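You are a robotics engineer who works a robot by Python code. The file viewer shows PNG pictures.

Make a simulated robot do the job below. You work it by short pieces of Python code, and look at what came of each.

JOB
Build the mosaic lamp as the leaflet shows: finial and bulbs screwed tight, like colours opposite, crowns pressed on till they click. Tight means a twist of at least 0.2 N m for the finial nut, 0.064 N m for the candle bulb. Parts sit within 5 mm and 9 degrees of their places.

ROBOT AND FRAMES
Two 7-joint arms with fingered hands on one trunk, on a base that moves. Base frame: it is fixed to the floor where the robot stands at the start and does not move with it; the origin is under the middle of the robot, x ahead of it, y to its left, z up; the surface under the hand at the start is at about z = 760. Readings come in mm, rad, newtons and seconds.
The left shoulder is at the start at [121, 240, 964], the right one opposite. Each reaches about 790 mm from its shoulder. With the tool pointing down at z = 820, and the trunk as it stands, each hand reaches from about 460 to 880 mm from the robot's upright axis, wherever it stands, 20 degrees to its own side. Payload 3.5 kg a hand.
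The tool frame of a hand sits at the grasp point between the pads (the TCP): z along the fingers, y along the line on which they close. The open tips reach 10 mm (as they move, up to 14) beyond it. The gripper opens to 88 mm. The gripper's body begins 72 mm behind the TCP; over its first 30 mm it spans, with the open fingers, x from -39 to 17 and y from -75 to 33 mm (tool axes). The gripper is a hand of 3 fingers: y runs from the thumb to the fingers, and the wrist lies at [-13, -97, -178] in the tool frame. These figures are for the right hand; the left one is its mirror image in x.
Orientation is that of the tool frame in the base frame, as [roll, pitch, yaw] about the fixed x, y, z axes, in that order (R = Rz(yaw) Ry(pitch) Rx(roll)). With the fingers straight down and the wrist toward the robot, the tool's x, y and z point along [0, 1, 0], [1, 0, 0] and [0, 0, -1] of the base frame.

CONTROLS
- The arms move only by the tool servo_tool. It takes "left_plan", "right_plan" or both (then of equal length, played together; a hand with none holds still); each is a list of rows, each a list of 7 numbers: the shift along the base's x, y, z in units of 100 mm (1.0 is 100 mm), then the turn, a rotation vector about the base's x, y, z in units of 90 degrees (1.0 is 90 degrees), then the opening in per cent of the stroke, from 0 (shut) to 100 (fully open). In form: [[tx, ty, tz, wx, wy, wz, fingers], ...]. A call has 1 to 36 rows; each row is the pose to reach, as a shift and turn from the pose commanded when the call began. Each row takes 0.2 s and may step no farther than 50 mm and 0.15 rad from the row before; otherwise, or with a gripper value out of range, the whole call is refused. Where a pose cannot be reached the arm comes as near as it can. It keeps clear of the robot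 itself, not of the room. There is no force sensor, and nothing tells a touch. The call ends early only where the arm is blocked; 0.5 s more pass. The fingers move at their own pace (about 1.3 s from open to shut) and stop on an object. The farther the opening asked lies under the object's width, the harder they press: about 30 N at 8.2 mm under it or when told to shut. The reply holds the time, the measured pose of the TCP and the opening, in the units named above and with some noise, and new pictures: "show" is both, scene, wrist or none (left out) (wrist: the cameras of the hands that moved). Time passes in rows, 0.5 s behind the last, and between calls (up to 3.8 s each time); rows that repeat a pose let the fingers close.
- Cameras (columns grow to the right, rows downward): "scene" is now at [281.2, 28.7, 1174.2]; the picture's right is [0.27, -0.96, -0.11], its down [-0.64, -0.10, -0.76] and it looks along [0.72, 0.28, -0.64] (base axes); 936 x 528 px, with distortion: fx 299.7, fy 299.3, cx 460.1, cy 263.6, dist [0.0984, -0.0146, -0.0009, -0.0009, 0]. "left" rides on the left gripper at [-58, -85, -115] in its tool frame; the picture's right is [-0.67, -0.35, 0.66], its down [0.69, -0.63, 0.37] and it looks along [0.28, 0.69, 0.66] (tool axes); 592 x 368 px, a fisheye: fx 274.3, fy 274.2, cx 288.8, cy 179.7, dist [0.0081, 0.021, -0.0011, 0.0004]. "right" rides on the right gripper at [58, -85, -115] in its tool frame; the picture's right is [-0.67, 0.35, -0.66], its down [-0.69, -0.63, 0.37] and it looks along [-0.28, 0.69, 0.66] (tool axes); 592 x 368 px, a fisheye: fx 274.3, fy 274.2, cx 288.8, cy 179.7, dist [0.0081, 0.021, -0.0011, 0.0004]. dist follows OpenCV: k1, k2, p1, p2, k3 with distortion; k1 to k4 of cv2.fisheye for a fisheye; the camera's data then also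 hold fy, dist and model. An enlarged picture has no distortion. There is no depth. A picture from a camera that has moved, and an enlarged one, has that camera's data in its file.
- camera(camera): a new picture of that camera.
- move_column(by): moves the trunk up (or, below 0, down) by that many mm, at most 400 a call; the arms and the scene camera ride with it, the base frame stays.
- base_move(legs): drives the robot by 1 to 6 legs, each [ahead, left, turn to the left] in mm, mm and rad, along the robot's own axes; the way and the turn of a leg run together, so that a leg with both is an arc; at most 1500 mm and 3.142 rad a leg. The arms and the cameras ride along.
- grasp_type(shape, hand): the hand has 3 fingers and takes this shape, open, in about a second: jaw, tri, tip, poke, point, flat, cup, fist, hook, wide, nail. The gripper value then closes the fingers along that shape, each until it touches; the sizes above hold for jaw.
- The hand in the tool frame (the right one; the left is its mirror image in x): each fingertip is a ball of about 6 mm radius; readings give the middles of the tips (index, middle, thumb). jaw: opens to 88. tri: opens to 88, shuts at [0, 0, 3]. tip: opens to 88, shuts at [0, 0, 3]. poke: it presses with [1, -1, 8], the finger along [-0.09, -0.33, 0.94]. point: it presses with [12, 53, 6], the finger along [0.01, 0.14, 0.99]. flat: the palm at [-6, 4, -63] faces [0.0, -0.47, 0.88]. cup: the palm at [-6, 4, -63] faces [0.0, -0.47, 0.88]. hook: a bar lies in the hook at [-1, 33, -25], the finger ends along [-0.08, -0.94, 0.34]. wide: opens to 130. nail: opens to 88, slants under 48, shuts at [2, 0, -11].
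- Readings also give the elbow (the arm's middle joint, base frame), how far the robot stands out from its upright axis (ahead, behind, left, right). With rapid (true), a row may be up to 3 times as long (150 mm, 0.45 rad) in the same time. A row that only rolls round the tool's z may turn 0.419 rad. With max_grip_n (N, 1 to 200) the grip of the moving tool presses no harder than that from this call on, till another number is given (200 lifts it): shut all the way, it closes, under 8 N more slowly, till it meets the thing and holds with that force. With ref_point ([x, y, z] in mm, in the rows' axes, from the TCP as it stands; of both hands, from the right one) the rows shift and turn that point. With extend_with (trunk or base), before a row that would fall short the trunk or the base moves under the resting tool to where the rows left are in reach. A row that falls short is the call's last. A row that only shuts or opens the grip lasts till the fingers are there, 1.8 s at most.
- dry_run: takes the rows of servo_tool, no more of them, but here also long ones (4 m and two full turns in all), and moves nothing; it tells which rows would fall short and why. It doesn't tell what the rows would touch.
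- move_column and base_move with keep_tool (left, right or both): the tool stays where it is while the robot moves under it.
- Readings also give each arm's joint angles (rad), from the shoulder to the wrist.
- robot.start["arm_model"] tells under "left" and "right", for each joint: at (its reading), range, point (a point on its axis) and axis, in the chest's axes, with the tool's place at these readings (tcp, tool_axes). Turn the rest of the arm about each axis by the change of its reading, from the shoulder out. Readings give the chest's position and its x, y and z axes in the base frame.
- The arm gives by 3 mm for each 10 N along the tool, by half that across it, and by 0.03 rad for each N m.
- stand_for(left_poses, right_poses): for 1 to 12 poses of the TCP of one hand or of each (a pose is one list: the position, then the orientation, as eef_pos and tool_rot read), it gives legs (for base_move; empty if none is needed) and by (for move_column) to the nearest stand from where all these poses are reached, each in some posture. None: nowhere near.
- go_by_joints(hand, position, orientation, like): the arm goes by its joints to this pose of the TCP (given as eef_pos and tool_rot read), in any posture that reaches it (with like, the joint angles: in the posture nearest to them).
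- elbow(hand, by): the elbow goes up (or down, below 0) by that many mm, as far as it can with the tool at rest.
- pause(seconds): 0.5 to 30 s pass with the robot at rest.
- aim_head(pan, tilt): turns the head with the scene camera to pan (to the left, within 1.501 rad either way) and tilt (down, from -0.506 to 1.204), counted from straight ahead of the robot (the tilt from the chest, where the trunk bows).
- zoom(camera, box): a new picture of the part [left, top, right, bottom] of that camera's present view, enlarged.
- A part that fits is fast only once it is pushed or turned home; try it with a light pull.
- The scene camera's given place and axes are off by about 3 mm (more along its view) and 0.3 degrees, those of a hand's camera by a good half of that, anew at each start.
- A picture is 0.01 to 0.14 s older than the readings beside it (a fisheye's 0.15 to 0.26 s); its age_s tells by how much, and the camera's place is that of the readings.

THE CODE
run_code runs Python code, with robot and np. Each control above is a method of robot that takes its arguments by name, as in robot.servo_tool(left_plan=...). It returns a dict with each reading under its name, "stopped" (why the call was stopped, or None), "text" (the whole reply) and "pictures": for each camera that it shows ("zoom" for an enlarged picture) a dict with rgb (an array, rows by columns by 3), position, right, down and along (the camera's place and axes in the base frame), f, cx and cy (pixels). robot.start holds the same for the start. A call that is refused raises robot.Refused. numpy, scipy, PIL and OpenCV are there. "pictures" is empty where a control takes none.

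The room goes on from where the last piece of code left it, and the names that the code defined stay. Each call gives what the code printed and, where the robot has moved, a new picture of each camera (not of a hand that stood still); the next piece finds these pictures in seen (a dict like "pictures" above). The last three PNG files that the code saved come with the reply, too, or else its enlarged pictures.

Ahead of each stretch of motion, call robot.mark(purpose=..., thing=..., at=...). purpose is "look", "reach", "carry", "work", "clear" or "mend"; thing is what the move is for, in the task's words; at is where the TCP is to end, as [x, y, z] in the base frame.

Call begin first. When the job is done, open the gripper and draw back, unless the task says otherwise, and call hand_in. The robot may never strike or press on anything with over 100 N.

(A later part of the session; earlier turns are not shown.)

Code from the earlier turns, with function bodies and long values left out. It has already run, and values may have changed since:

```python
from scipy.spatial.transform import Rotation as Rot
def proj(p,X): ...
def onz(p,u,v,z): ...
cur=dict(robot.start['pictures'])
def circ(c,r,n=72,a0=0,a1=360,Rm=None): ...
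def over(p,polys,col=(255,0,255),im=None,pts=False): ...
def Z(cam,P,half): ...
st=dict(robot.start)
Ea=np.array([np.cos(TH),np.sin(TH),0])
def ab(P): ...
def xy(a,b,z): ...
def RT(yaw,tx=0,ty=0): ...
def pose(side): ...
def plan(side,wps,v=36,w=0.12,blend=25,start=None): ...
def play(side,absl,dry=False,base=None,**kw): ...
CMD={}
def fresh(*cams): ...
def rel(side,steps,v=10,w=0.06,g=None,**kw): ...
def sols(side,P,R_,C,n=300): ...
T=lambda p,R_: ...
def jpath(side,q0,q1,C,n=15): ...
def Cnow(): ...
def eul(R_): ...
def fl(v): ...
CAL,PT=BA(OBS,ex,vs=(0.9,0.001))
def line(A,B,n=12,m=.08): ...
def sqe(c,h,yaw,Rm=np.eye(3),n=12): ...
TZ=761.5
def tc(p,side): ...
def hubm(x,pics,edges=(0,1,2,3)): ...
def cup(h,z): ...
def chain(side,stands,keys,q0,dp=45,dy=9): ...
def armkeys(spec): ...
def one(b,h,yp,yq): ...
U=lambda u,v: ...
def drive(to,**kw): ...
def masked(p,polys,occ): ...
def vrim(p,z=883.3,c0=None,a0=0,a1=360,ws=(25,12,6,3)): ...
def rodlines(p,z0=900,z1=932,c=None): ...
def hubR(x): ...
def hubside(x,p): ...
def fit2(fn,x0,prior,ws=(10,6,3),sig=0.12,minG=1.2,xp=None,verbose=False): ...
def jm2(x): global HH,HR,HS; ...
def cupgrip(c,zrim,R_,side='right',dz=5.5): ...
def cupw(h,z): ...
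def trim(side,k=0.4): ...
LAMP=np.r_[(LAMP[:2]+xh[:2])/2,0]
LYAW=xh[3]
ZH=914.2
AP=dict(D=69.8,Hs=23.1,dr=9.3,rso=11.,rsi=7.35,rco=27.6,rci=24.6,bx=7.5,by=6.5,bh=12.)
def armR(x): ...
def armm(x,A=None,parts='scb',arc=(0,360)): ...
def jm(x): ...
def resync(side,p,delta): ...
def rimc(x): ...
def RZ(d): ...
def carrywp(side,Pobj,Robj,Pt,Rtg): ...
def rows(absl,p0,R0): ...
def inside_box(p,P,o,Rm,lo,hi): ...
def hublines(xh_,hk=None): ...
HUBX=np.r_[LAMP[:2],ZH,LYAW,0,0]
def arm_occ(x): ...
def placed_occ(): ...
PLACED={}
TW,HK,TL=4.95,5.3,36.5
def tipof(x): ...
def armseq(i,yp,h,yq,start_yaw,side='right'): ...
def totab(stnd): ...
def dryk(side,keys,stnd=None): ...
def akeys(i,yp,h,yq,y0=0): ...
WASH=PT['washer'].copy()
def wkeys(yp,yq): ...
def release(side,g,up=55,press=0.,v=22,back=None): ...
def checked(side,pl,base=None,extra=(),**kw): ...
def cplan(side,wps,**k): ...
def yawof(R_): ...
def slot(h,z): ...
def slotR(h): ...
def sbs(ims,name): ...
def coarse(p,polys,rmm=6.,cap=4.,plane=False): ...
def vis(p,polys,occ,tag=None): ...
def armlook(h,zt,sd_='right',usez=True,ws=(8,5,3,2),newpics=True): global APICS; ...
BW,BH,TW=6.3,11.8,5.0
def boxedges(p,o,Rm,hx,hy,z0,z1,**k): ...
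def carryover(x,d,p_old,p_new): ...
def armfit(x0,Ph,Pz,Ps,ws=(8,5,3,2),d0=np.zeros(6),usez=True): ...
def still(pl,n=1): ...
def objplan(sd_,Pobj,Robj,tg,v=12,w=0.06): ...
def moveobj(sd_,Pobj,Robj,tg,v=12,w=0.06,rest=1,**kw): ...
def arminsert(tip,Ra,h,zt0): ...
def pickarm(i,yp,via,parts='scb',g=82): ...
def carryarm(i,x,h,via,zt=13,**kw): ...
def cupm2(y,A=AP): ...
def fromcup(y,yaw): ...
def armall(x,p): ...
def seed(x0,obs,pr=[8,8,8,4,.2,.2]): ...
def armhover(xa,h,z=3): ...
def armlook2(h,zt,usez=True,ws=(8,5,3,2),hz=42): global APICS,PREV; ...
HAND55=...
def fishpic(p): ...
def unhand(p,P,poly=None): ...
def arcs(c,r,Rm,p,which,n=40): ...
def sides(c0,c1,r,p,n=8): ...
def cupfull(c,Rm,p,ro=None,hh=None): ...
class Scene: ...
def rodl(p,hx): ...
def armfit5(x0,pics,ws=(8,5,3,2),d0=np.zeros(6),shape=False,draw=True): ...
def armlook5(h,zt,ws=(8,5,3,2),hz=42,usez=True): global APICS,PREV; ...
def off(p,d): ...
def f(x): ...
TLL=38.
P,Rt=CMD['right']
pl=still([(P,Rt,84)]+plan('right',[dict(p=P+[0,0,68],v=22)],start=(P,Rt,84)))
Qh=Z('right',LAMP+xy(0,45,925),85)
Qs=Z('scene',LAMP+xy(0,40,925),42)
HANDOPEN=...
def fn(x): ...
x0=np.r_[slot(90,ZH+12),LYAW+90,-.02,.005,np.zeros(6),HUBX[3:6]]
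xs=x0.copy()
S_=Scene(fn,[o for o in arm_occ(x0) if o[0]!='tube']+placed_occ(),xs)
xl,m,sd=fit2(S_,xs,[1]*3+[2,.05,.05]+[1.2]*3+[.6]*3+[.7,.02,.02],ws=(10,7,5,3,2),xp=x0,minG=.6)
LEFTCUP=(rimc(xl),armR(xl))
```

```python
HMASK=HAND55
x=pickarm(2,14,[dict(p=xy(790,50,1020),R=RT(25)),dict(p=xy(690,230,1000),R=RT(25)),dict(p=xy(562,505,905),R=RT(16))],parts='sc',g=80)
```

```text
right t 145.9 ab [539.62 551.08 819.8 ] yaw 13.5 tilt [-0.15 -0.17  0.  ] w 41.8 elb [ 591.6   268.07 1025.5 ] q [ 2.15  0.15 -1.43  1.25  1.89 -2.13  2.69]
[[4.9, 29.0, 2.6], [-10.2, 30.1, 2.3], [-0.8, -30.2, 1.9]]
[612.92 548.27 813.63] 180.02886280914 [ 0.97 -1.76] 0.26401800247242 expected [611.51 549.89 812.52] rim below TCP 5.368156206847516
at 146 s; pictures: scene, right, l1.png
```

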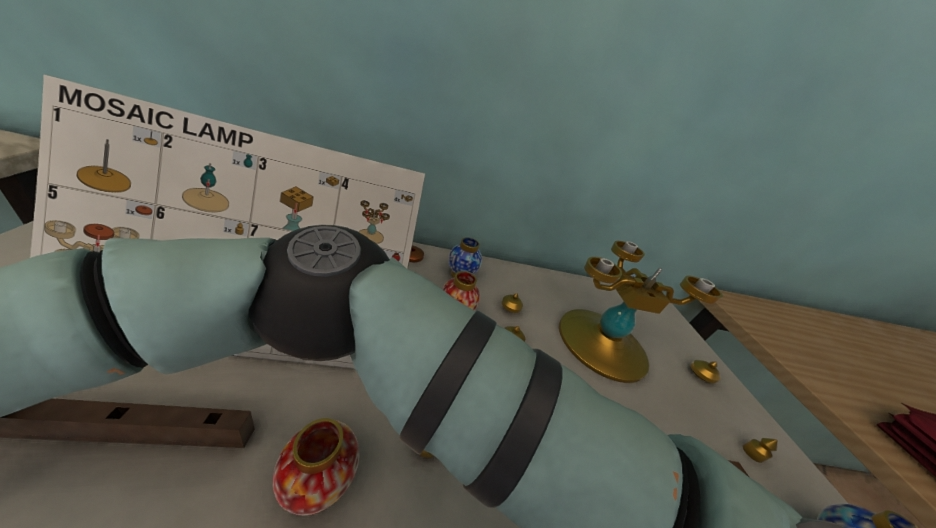

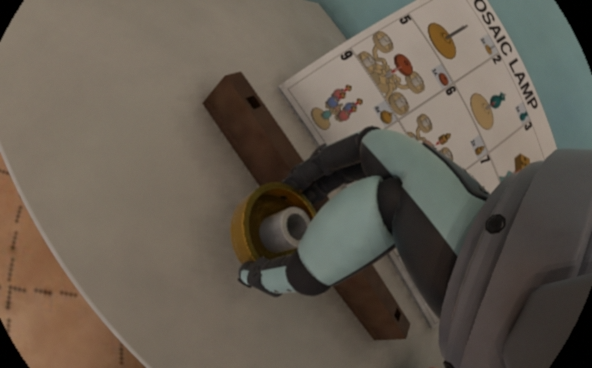

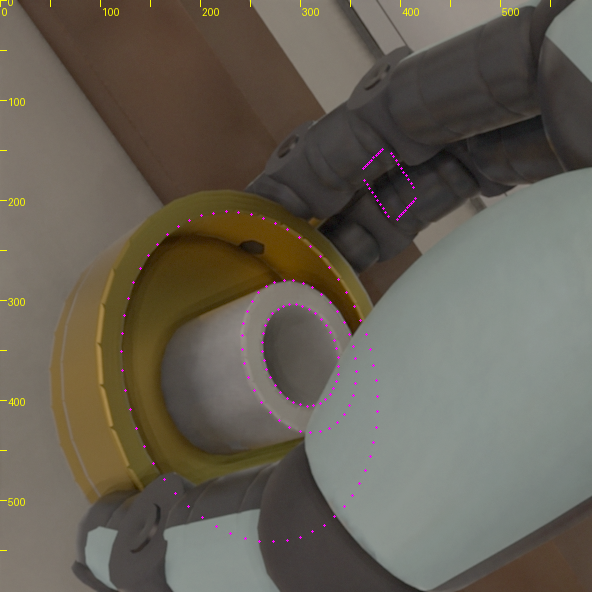

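```python
robot.mark(purpose='carry',thing='lamp arm 3',at=fl(cupw(180,940)))
Rn=RZ(x[3]);pv=x[:3]-[0,0,22];p1,R1_=carrywp('right',pv,armR(x),pv+[0,0,6],Rn)
inh=(CMD['right'][1].T@(x[:3]-CMD['right'][0]),CMD['right'][1].T@armR(x))
pl=cplan('right',[dict(p=p1,R=R1_,n=1.5),dict(p=p1+[0,0,30],v=12),dict(p=p1+[0,0,58],v=22),dict(p=xy(575,470,925),R=RT(20),v=28),dict(p=xy(680,230,1000),R=RT(26)),dict(p=xy(740,50,1020),R=RT(29))])
checked('right',pl,max_grip_n=30)
CST=(192,165,23);r=drive(CST)
```

```text
right t 151.2 ab [ 740.97   49.41 1019.5 ] yaw 28.7 tilt [0.09 0.23 0.  ] w 40.2 elb [ 571.88 -257.35 1073.2 ] q [ 2.04  2.25 -0.96  2.27  2.4  -1.8   1.32]
[194.02 163.4   23.22] 1.6
left t 152.8 ab [ 428.84  672.47 1085.1 ] yaw 23.2 tilt [ 0.03 -0.06 -0.  ] w 87.6 elb [ 144.05  710.   1060.  ] q [ 0.15  1.83  1.2   1.91  2.63 -2.29  1.44]
right t 152.8 ab [ 712.32  -26.23 1019.2 ] yaw 13.8 tilt [0.26 0.06 0.  ] w 40.2 elb [ 477.33 -281.37 1075.7 ] q [ 2.03  2.25 -0.96  2.27  2.4  -1.8   1.32]
at 153 s; pictures: scene, right, left
```

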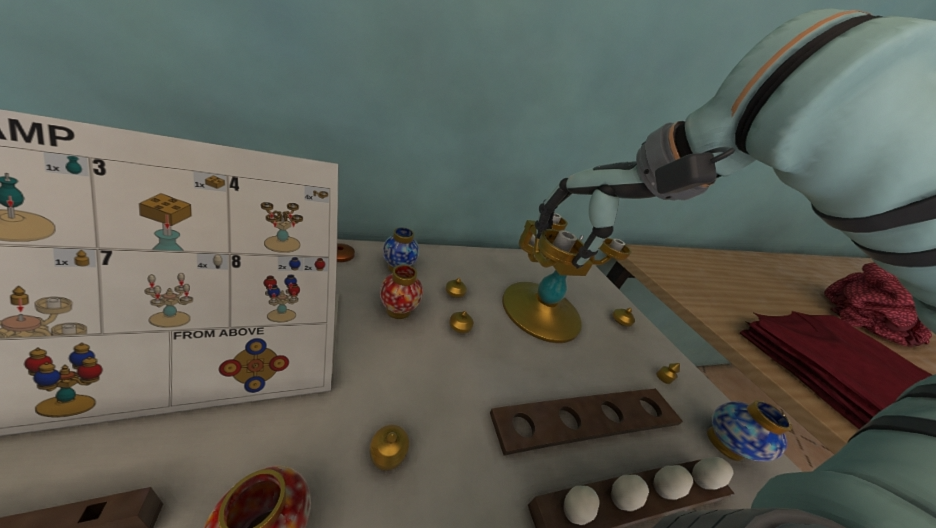

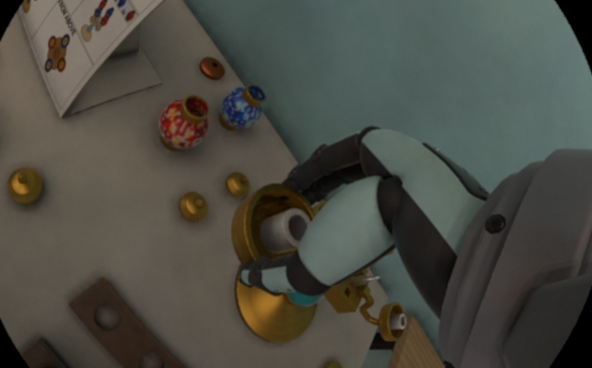

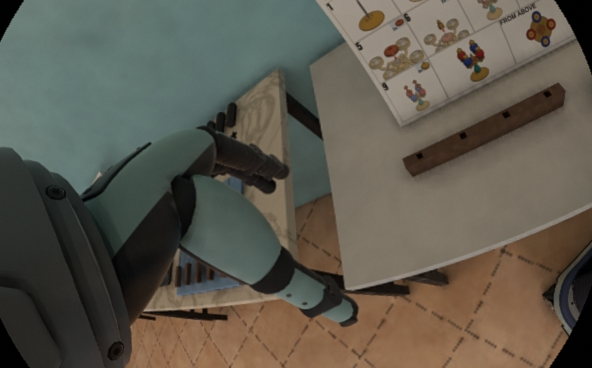

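```python
cur.update(seen)
def pose6(o,Rm,yaw0):
    zt=Rm[:,2];rv=np.cross([0,0,1],zt);Rz_=Rot.from_rotvec(rv).as_matrix().T@Rm;yw=np.degrees(np.arctan2(Rz_[1,0],Rz_[0,0]));yw+=360*np.round((yaw0-yw)/360);return np.r_[o,yw,rv[:2]]
P,Rt=pose('right');x0=pose6(P+Rt@inh[0],Rt@inh[1],193)
Pc=Z('right',rimc(x0),62);Pc2=Z('scene',(rimc(x0)+x0[:3])/2-[0,0,10],36)
def cupfit(Pc,c0,t0=(0,0),rmm=6):
    def fn(y):
        Rm=Rot.from_rotvec([y[3],y[4],0]).as_matrix();return [(Pc,l_,'cup') for l_ in cupfull(y[:3],Rm,Pc)]
    y0=np.r_[c0,t0];y0[:3]+=coarse(Pc,[l_ for p,l_ in Scene(fn,[],y0)(y0)],rmm);S_=Scene(fn,[],y0)
    y,m,sd=fit2(S_,y0,[5]*3+[.2,.2],ws=(16,10,6,4,2),minG=0.8);print('cup',ab(y[:3]),np.degrees(y[3:5]),'m %.2f'%m);return y,[l_ for q,l_ in S_(y)]
y,ll=cupfit(Pc,rimc(x0),x0[4:6]);x1=fromcup(y,x0[3])
over(Pc,ll,pts=True).save('l1.png');over(Pc2,cupfull(y[:3],armR(x1),Pc2)+armall(x1,Pc2),pts=True).save('l2.png')
```

```text
cup [ 716.25  -31.31 1023.41] [ 1.57 -0.89] m 0.31
at 153 s; pictures: l1.png, l2.png
```

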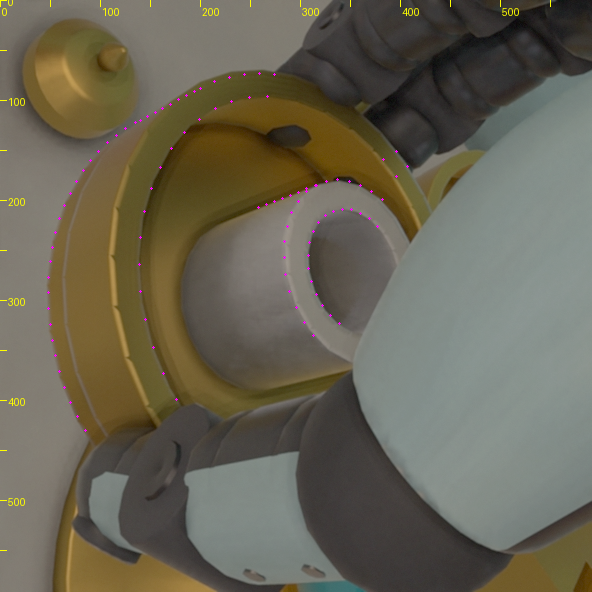

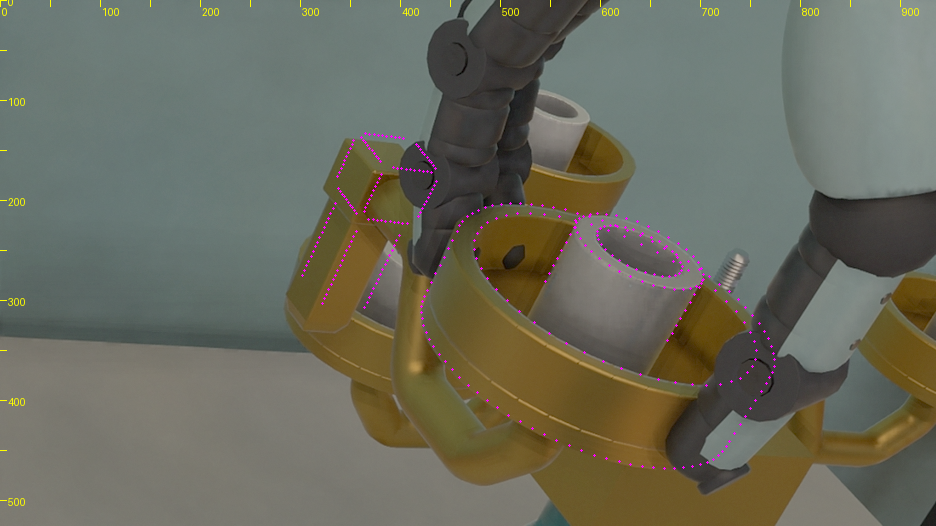

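```python
def fingers_occ(side='right'):
    P,Rt=pose(side);w=max(abs(f[1]) for f in st[side+'_fingertips'])
    return [('fing',P,Rt,[-18,w-8,-60],[14,w+16,10]),('fing',P,Rt,[-10,-w-18,-60],[10,-w+8,10])]
def fn(x):
    Rm=armR(x);c=rimc(x);ds=x[6:9]
    return [(Pc,l_,'cup') for l_ in cupfull(c,Rm,Pc)]+[(Pc2,l_-ds,'cup') for l_ in cupfull(c,Rm,Pc2)]+[(Pc2,l_-ds,'blk') for l_ in armall(x,Pc2)]
xs=np.r_[seed(x1,[(Pc,[AP['D'],0,AP['Hs']],proj(Pc,x1[:3]+armR(x1)@[AP['D'],0,AP['Hs']])[0]),(Pc2,[6.3,-6.3,0],(374,177)),(Pc2,[-6.3,-6.3,0],(345,139)),(Pc2,[-6.3,-6.3,-11.8],(324,188))],pr=[1,1,1,3,.01,.01]),0,0,0]
class SceneF(Scene):
    def __init__(s,fn,occ,x0):
        Scene.__init__(s,fn,occ,x0);fo=fingers_occ()
        for i,(p,P_,t) in enumerate(fn(x0)):
            if p['cam']=='scene':
                for _,o,Rm,lo,hi in fo: s.keep[i]&=~inside_box(p,P_,o,Rm,lo,hi)
S_=SceneF(fn,[],xs);xa,m,sd=fit2(S_,xs,[3]*3+[4,.1,.1]+[1.5]*3,ws=(7,5,3,2),minG=.6);print(ab(xa[:3]),xa[3]-13.28,np.degrees(xa[4:6]),xa[6:],m)
over(Pc2,[l_ for q,l_ in S_(xa) if q is Pc2],pts=True).save('l2.png')
resync('right',Pc,np.zeros(3));PREV=(np.r_[xa[:6],np.zeros(6)],Pc)
pe,Re=carrywp('right',tipof(xa),armR(xa),slot(180,ZH+12),slotR(180))
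pl=still(cplan('right',[dict(p=pe+xy(-15,10,42),R=Re,v=28),dict(p=pe+[0,0,22],v=16),dict(p=pe,v=10)]),2);checked('right',pl,extra=[(pe-[0,0,41],Re,0)])
```

```text
[ 787.13  -29.88 1007.89] 181.2658673587905 [ 1.36 -0.48] 1.7033607277167129
[ 786.4   -28.79 1008.31] 181.79891494025904 [ 1.5  -0.11] [-0.41  0.18  0.05] 0.2760171971815599
resync [ 1.36 -0.42 -1.25]
right t 156.3 ab [ 755.78 -182.08  978.  ] yaw 11.8 tilt [ 1.41 -0.97 -0.02] w 39.9 elb [ 416.6  -293.14 1036.9 ] q [ 2.17  2.48 -1.39  1.98  2.25 -1.64  0.69]
at 156 s; pictures: scene, right, l2.png
```

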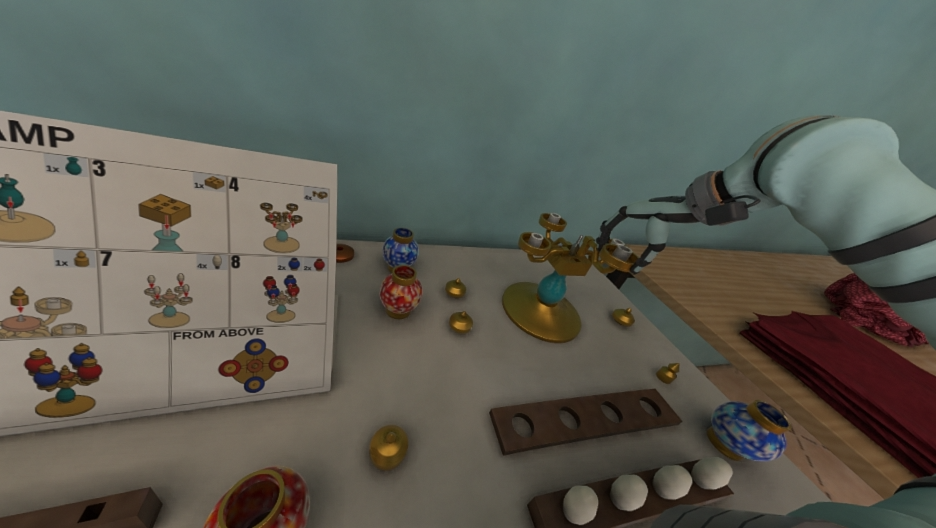

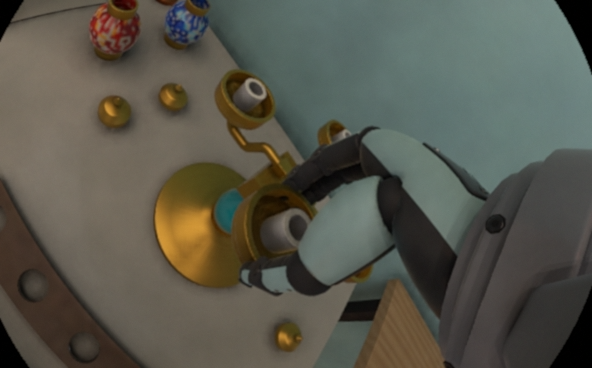

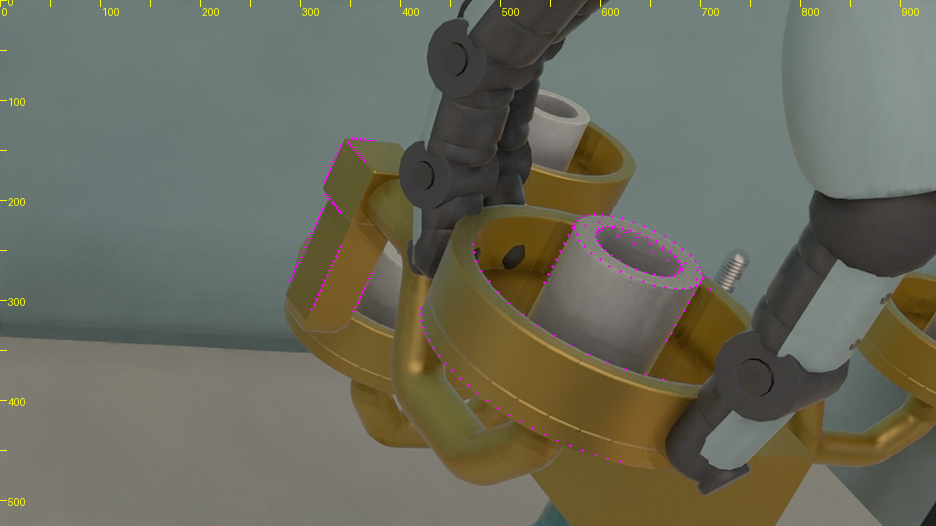

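```python
def nearlook(zt,ws=(8,5,3,2),seedobs=None):
    global PREV,NP
    h=180;bt=slot(h,zt+TLL);rc=bt-70*Ea+[0,0,15];fresh('right','scene')
    NP=Pc,Pl,Ps,Pc2,Pl2=Z('right',rc,62),Z('right',LEFTCUP[0]+xy(0,-25,-10),62),Z('scene',bt-[0,0,28],22),Z('scene',rc-[0,0,5],28),Z('scene',LEFTCUP[0],22)
    x1=carryover(PREV[0],PREV[0][6:9],PREV[1],Pc)
    xL=PLACED[90];ll=cupfull(*LEFTCUP,Pl);dh=-coarse(Pl,ll,6);dh,m,sd=fit2(lambda d:[(Pl,l_-d) for l_ in ll],dh,[1.2]*3,ws=(8,5,3,2),xp=np.zeros(3));x1[:3]+=dh
    occ=arm_occ(x1)+placed_occ()+fingers_occ();bl=vis(Ps,armall(x1,Ps),[o for o in occ if o[0] not in('blk','ten','tube')]);sft=coarse(Ps,bl,3)
    print('carry-over tip',ab(tipof(x1)-slot(h,ZH)),'dh',dh,'scene shift',sft)
    def fn(x):
        dh,ds=x[6:9],x[9:12];Rm=armR(x);o=x[:3];hx=np.r_[HUBX[:3],x[12:15]];c=rimc(x);M=[]
        for p,d in[(Pc,dh),(Pc2,ds)]: M+=[(p,l_-d,'cup') for l_ in cupfull(c,Rm,p)]
        for p,d in[(Pl,dh),(Pl2,ds)]: M+=[(p,l_-d+x[15:18],'o') for l_ in cupfull(*LEFTCUP,p)]
        M+=[(Pl,l_-dh,'o') for l_ in boxedges(Pl,xL[:3],armR(xL),6.5,6.5,-12,0)]+[(Pl,l_-dh,'hub') for l_ in hubside(hx,Pl)]
        M+=[(Ps,l_-ds,'blk') for l_ in boxedges(Ps,o,Rm,6.5,6.5,-12,0)]+[(Ps,l_-ds,'ten') for l_ in boxedges(Ps,o,Rm,TW,TW,-TL,-12,top=False,bottom=False,n=16)]
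        M+=[(Ps,l_-ds,'hub') for l_ in hublines(hx)+hubside(hx,Ps)]+[(Ps,l_-ds,'rod') for l_ in rodl(Ps,hx)]
        return M
    xp=np.r_[x1,np.zeros(6),HUBX[3:6],0,0,0];xs=xp.copy();xs[6:9]=dh
    xs[9:12]=-coarse(Ps,vis(Ps,hublines(HUBX)+hubside(HUBX,Ps),occ,'hub'),2.5)
    if seedobs: xs[:6]=seed(x1,[(Pc,[AP['D'],0,AP['Hs']],proj(Pc,x1[:3]-dh+armR(x1)@[AP['D'],0,AP['Hs']])[0])]+seedobs(Ps),pr=[1,1,1,2,.01,.01])
    S_=SceneF(fn,[o for o in arm_occ(x1) if o[0]!='tube']+[('cup',x1[:3],armR(x1),[7,-4.5,-10],[30,4.5,-1])]+placed_occ(),xs)
    x,m,sd=fit2(S_,xs,[3]*3+[3,.05,.05]+[1.2]*3+[.6]*3+[.3,.005,.005]+[.15,.15,.3],ws=ws,xp=xp,minG=0.6)
    print('block',ab(x[:3]),'yaw %.2f'%(x[3]-13.28),'tilt',np.degrees(x[4:6]),'d',x[6:12],'hub %.2f'%(x[12]-13.28),np.degrees(x[13:15]),x[15:],'m %.2f'%m,'sd',sd[:3])
    M=S_(x);O=lambda p:over(p,[l_ for q,l_ in M if q is p],pts=True);sbs([O(Pc),O(Pl)],'l1.png');O(Ps).save('l2.png')
    HUBX[3:6]=x[12:15];resync('right',Pc,x[6:9]);PREV=(x.copy(),Pc);print('tip-slot',ab(tipof(x)-slot(h,ZH)));return x
xa=nearlook(ZH+12,ws=(12,8,5,3,2))
```

```text
carry-over tip [-0.53  0.07 11.54] dh [ 0.39 -0.41 -0.82] scene shift [0.52 0.08 0.93]
block [ 829.64 -188.29  964.44] yaw 179.61 tilt [0.41 0.68] d [ 0.61 -0.26 -1.09 -0.56 -0.05 -0.48] hub -0.24 [0.2  0.41] [-0.12 -0.03  0.06] m 0.30 sd [0.12 0.1  0.09]
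resync [-0.03  0.64 -0.35]
tip-slot [-0.93  0.51 12.13]
at 156 s; pictures: l1.png, l2.png
```

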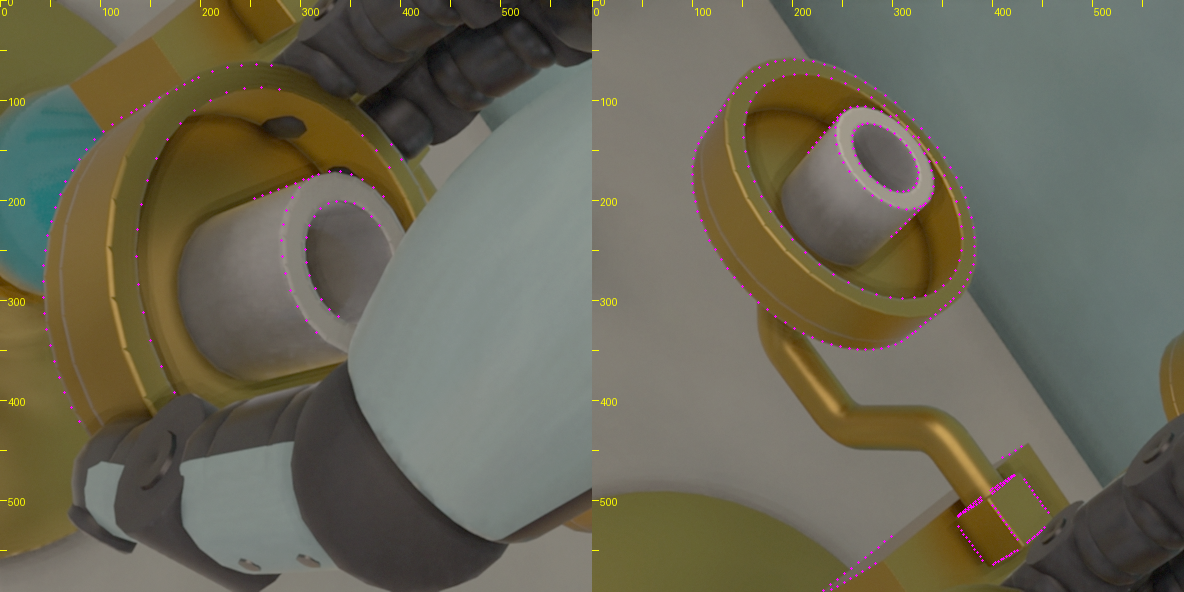

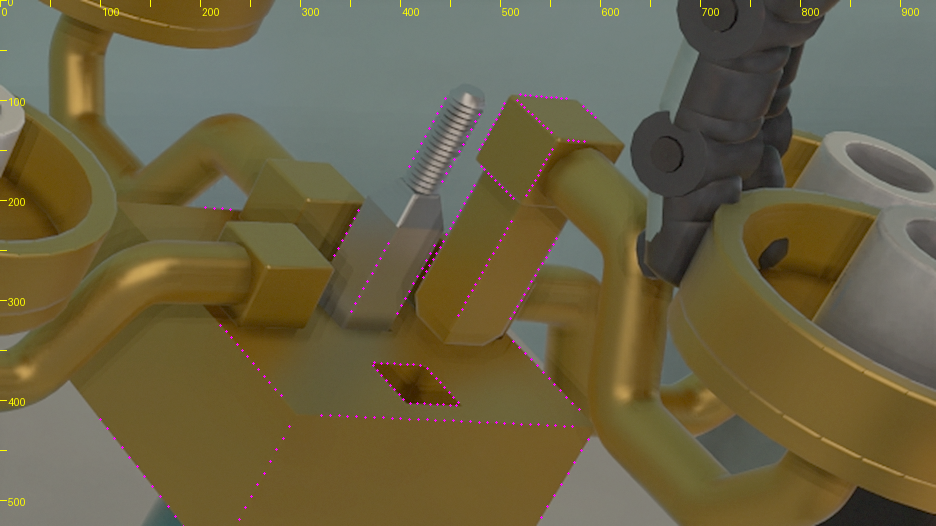

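```python
import inspect
print(xa, CMD['right'] if isinstance(CMD,dict) else CMD)
print(ab(tipof(xa)), ab(slot(180,ZH)))
```

```text
[850.7    7.32 964.44 192.89   0.01   0.01   0.61  -0.26  -1.09  -0.56  -0.05  -0.48  13.04   0.     0.01  -0.12  -0.03   0.06] (array([779.85,  -4.41, 974.55]), array([[-0.42,  0.91, -0.02],
       [ 0.91,  0.42, -0.03],
       [-0.02, -0.02, -1.  ]]))
[ 829.26 -187.93  926.45] [ 830.18 -188.43  914.32]
at 156 s; pictures: none, as the robot has not moved
```

```python
robot.mark(purpose='carry',thing='arm',at=fl(CMD['right'][0]-[0,0,38]))
moveobj('right',tipof(xa),armR(xa),[(slot(180,ZH+1.5)-0.2*Ea,slotR(180),dict(v=4))],rest=2)
xa=nearlook(ZH+1.5)
```

```text
right t 157.7 ab [ 755.98 -182.54  966.  ] yaw 11.9 tilt [ 1.07 -1.15 -0.02] w 39.9 elb [ 416.31 -294.4  1031.5 ] q [ 2.17  2.5  -1.42  2.01  2.21 -1.6   0.68]
carry-over tip [-1.63  0.62  3.27] dh [1.4  0.76 0.21] scene shift [ 0.38  0.75 -0.21]
block [ 829.45 -188.18  954.43] yaw 179.77 tilt [0.21 0.3 ] d [ 1.58  0.79  0.01 -0.69  0.02 -0.44] hub -0.23 [0.11 0.35] [-0.06 -0.1  -0.01] m 0.32 sd [0.12 0.1  0.1 ]
resync [-1.66  0.49  1.2 ]
tip-slot [-0.9   0.44  2.13]
at 158 s; pictures: scene, right, l1.png, l2.png
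```

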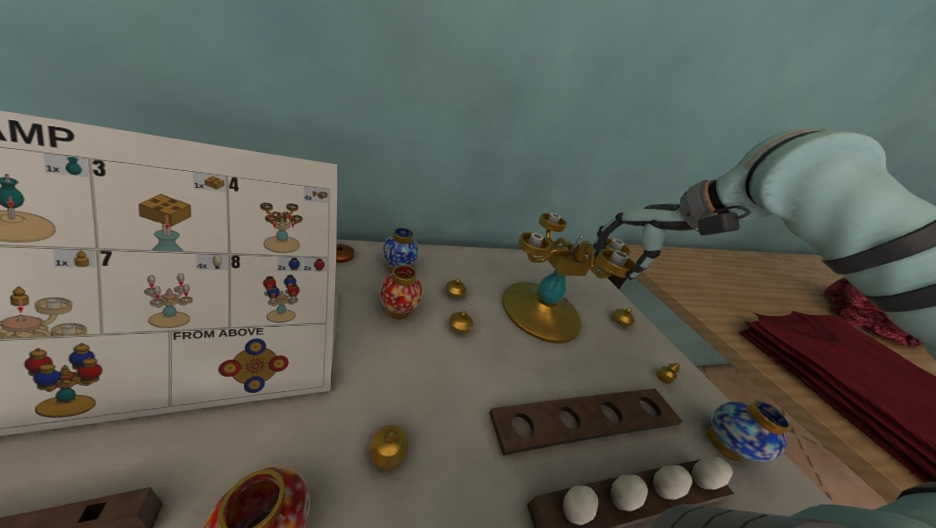

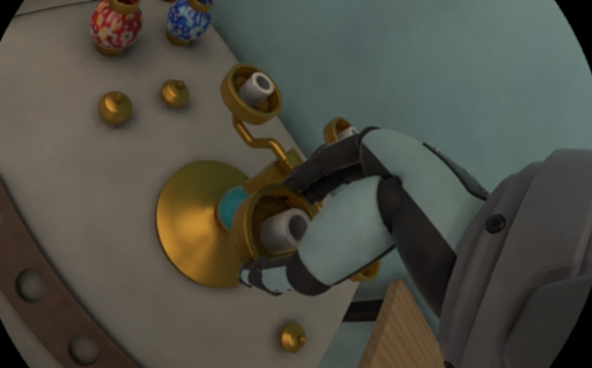

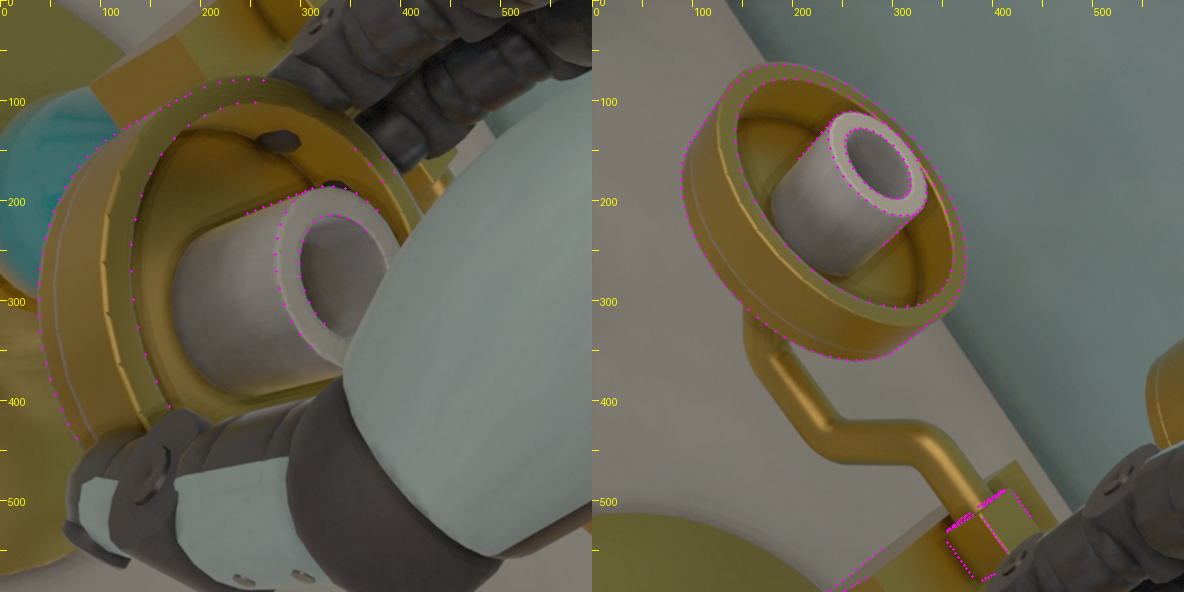

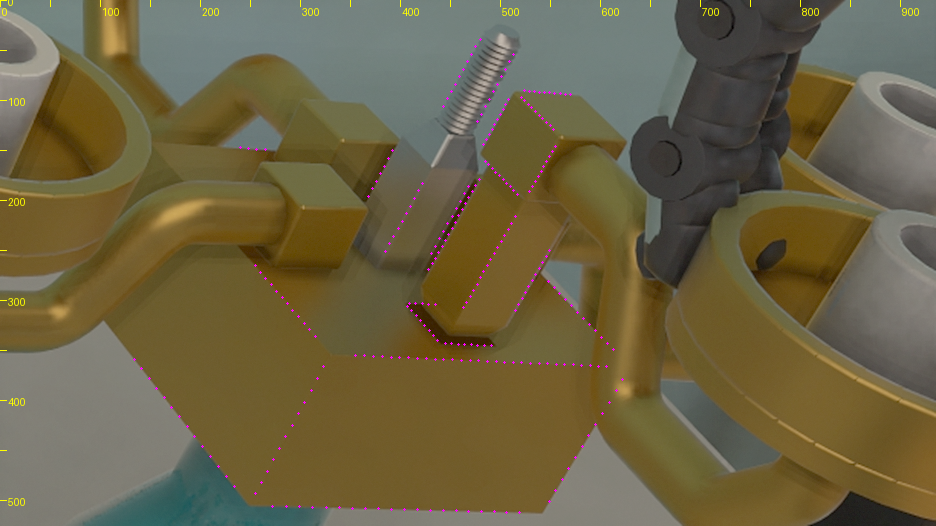

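```python
robot.mark(purpose='carry',thing='arm',at=fl(CMD['right'][0]-[0,0,28]))
moveobj('right',tipof(xa),armR(xa),[(slot(180,ZH+0.8)-0.3*Ea,slotR(180),dict(v=2)),(slot(180,ZH-8)-0.3*Ea,slotR(180),dict(v=3))],rest=2)
xa=nearlook(ZH-8)
```

```text
right t 159.4 ab [ 757.82 -181.74  955.2 ] yaw 11.9 tilt [ 1.07 -1.15 -0.02] w 39.9 elb [ 415.22 -293.32 1025.6 ] q [ 2.21  2.51 -1.48  2.03  2.18 -1.58  0.67]
carry-over tip [ 0.39  0.07 -7.93] dh [ 0.38 -0.27 -0.65] scene shift [0.15 0.14 0.1 ]
block [ 830.5  -188.51  943.86] yaw 179.90 tilt [0.08 0.29] d [ 0.21 -0.3  -1.1  -0.54 -0.02 -0.32] hub -0.14 [-0.05  0.13] [-0.26 -0.08 -0.35] m 0.33 sd [0.14 0.12 0.11]
resync [ 0.46  0.01 -0.45]
tip-slot [ 0.14  0.06 -8.39]
at 159 s; pictures: scene, right, l1.png, l2.png
```

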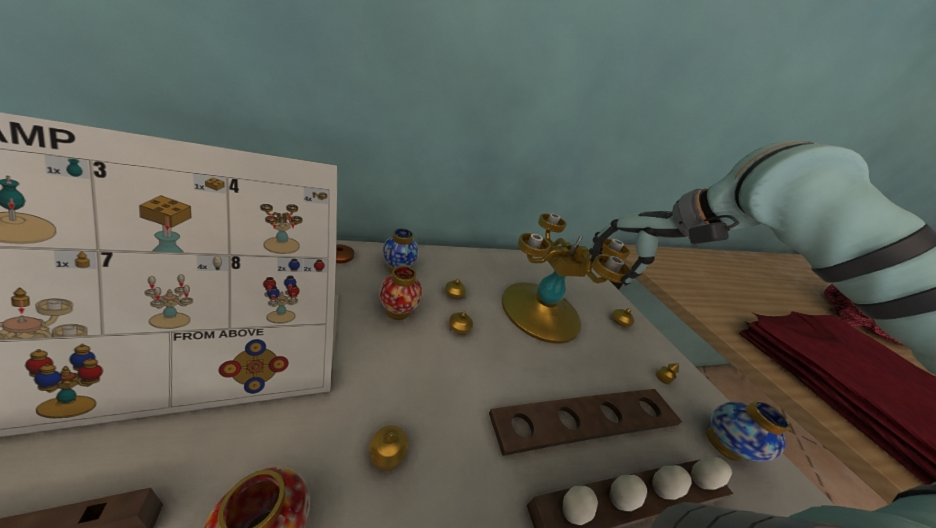

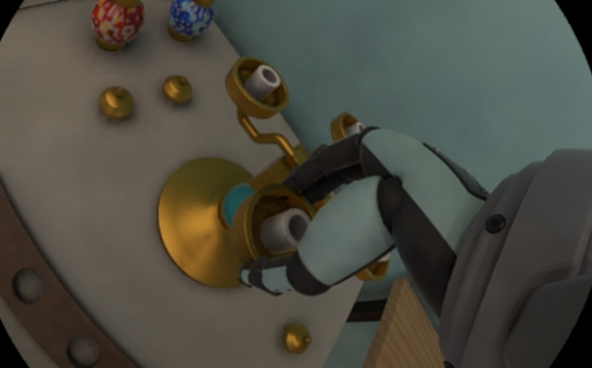

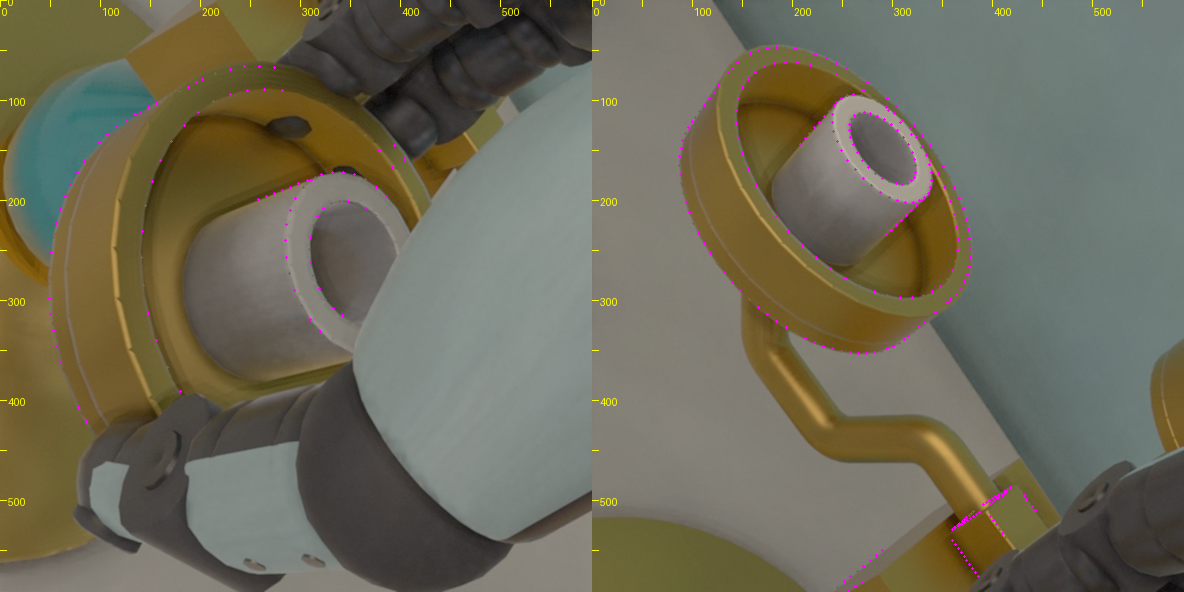

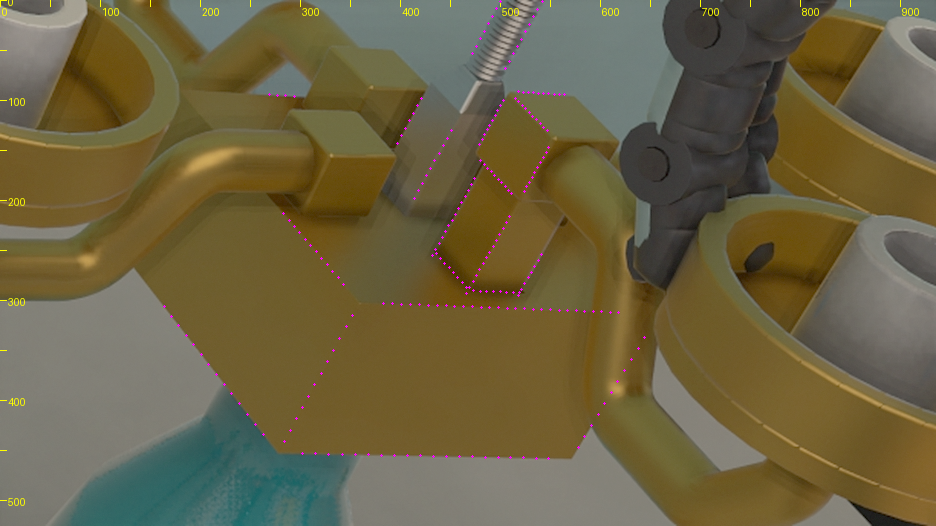

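```python
robot.mark(purpose='carry',thing='arm',at=fl(CMD['right'][0]-[0,0,19]))
moveobj('right',tipof(xa),armR(xa),[(slot(180,ZH-27),slotR(180),dict(v=5))],rest=2)
xa=nearlook(ZH-26)
```

```text
right t 161.1 ab [ 757.61 -182.61  937.3 ] yaw 11.7 tilt [ 0.84 -1.38 -0.02] w 39.9 elb [ 408.71 -296.1  1021.9 ] q [ 2.21  2.54 -1.54  2.06  2.12 -1.51  0.65]
carry-over tip [  0.     0.23 -26.69] dh [0.7  0.27 0.27] scene shift [ 0.07 -0.5   0.7 ]
block [ 829.83 -188.12  926.3 ] yaw 180.17 tilt [-1.17 -0.82] d [ 0.51  0.21 -0.26 -0.35  0.03 -0.32] hub -0.18 [-0.02  0.14] [-0.24 -0.1  -0.52] m 0.37 sd [0.14 0.12 0.11]
resync [ 0.08 -0.36  0.08]
tip-slot [ -0.    -0.55 -25.94]
at 161 s; pictures: scene, right, l1.png, l2.png
```

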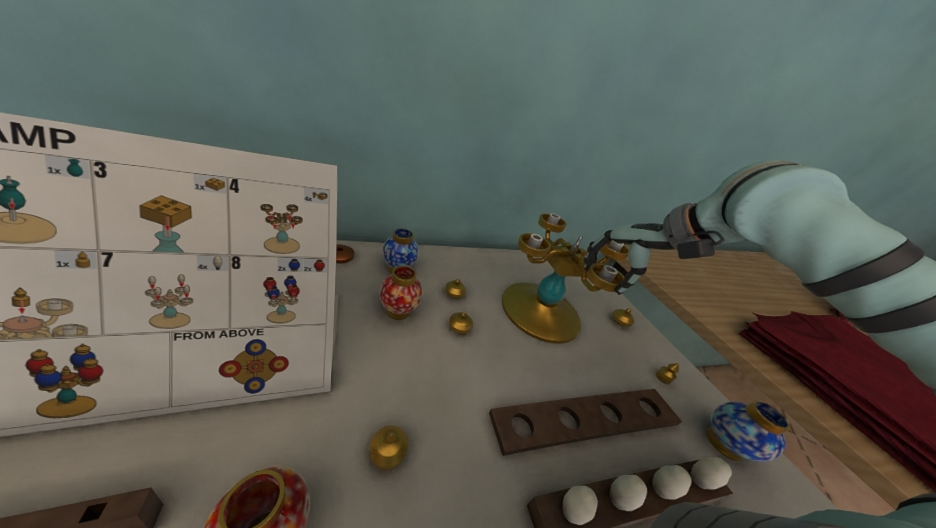

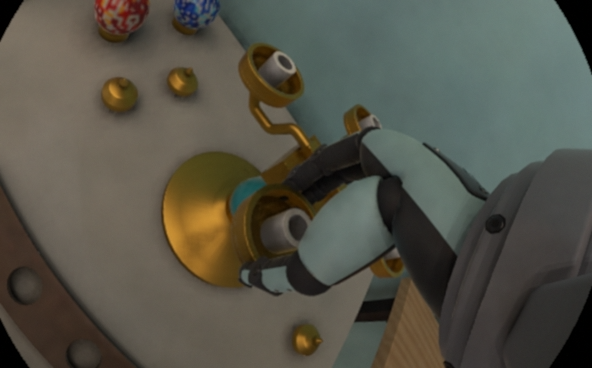

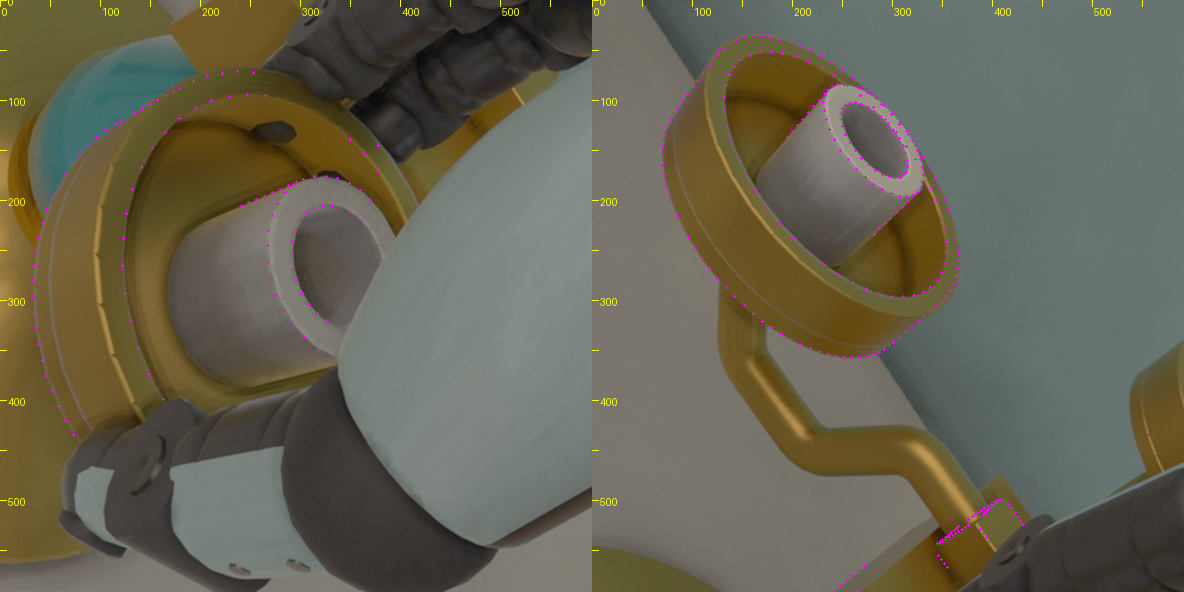

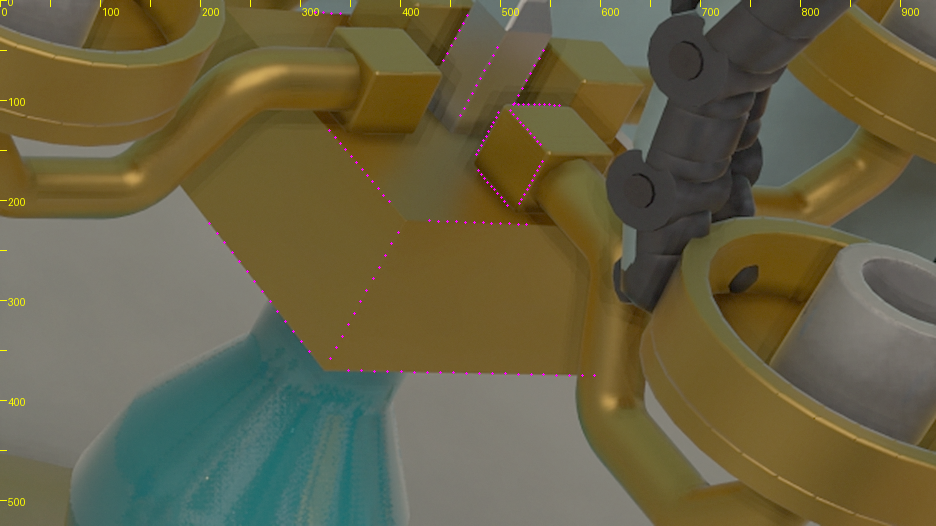

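```python
PLACED[180]=xa[:6].copy()
from PIL import Image
fresh('scene')
pw=Z('scene',PT['washer'],14)
Image.fromarray(pw['rgb']).save('w.png')
r=robot.zoom(camera='scene',box=[0,250,110,345]);Image.fromarray(r['pictures']['zoom']['rgb']).save('s6.png')
print(ab(PT['washer']))
```

```text
[1032.32  231.    775.51]
at 161 s; pictures: w.png, s6.png
```

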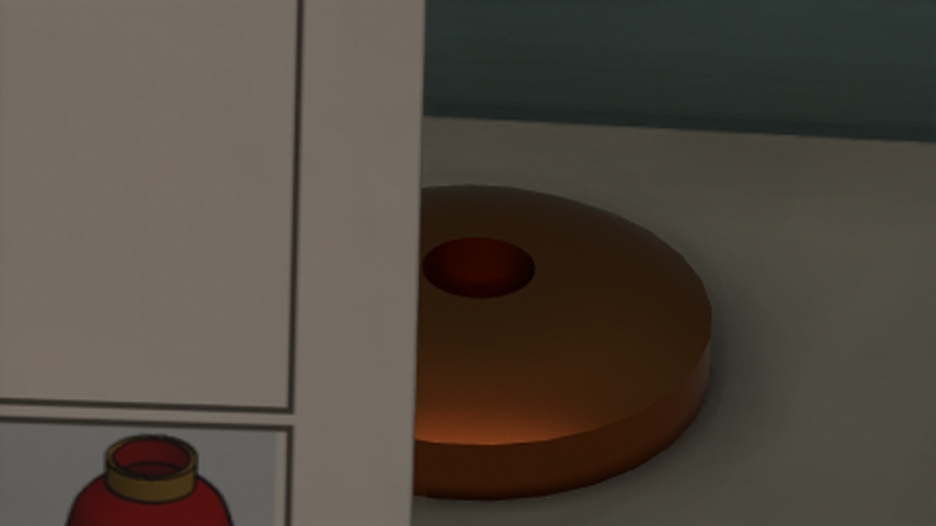

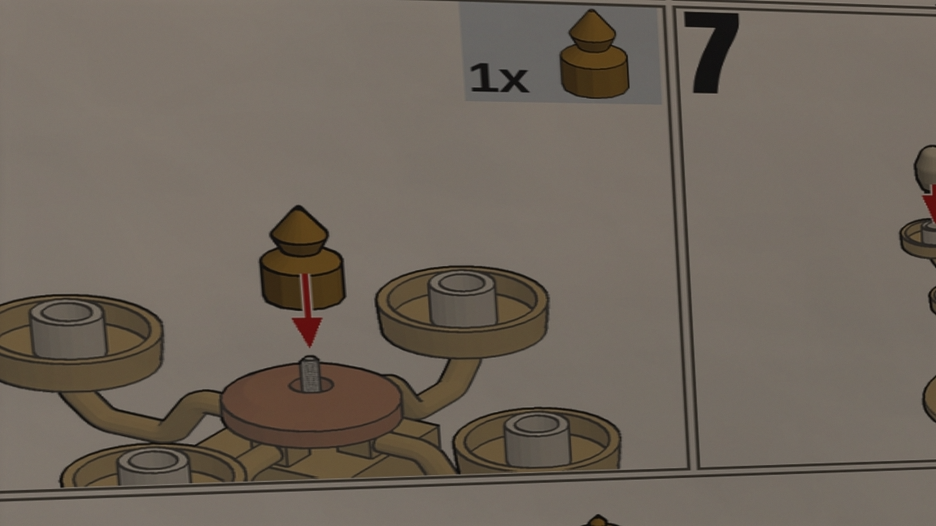

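```python
I3=np.eye(3)
def washm(c,Rm,p,ro,hr,rh,ht):
    zz=Rm[:,2]
    return [arcs(c,ro,Rm,p,'near'),arcs(c+hr*zz,ro,Rm,p,'near'),circ(c+ht*zz,rh,n=30,Rm=Rm)]+sides(c,c+hr*zz,ro,p,n=5)
def fnw(x):
    M=[]
    for l_ in washm(np.r_[x[:2],TZ],I3,pw,*x[2:6]):
        l_=l_[proj(pw,l_)[:,0]>430]
        if len(l_)>3:M.append((pw,l_))
    return M
# seed from clicks
cw=onz(pw,479,267,TZ+13);print(ab(cw))
x0=np.r_[cw[:2],28,7,7,13]
keep=[[proj(pw,l_)[:,0]>432 for l_ in washm(np.r_[x0[:2],TZ],I3,pw,*x0[2:6])]][0]
def fnw(x): return [(pw,l_[k]) for l_,k in zip(washm(np.r_[x[:2],TZ],I3,pw,*x[2:6]),keep) if k.sum()>3]
x,m,sd=fit2(fnw,x0,[10,10,5,3,2,5],ws=(20,12,6,3),minG=0.4);print(ab(np.r_[x[:2],TZ]),x[2:],m,sd)
over(pw,[l_ for _,l_ in fnw(x)]+[circ(np.r_[x[:2],TZ+x[3]],x[2])],pts=True).save('w.png')
print(ab(WASH));
for yp in (35,40,45,50,55,60): print(yp,dryk('right',wkeys(yp,0)))
```

```text
[1034.07  229.95  774.5 ]
[1029.67  229.86  761.5 ] [28.68  8.89  6.8  16.02] 0.23202195292494232 [0.18 0.15 0.15 0.16 0.1  0.18]
[1032.32  231.    775.51]
35 OK
40 OK
45 OK
50 OK
55 OK
60 2, 4|the arm is stretched|5.0,0.017
at 161 s; pictures: scene, w.png
```

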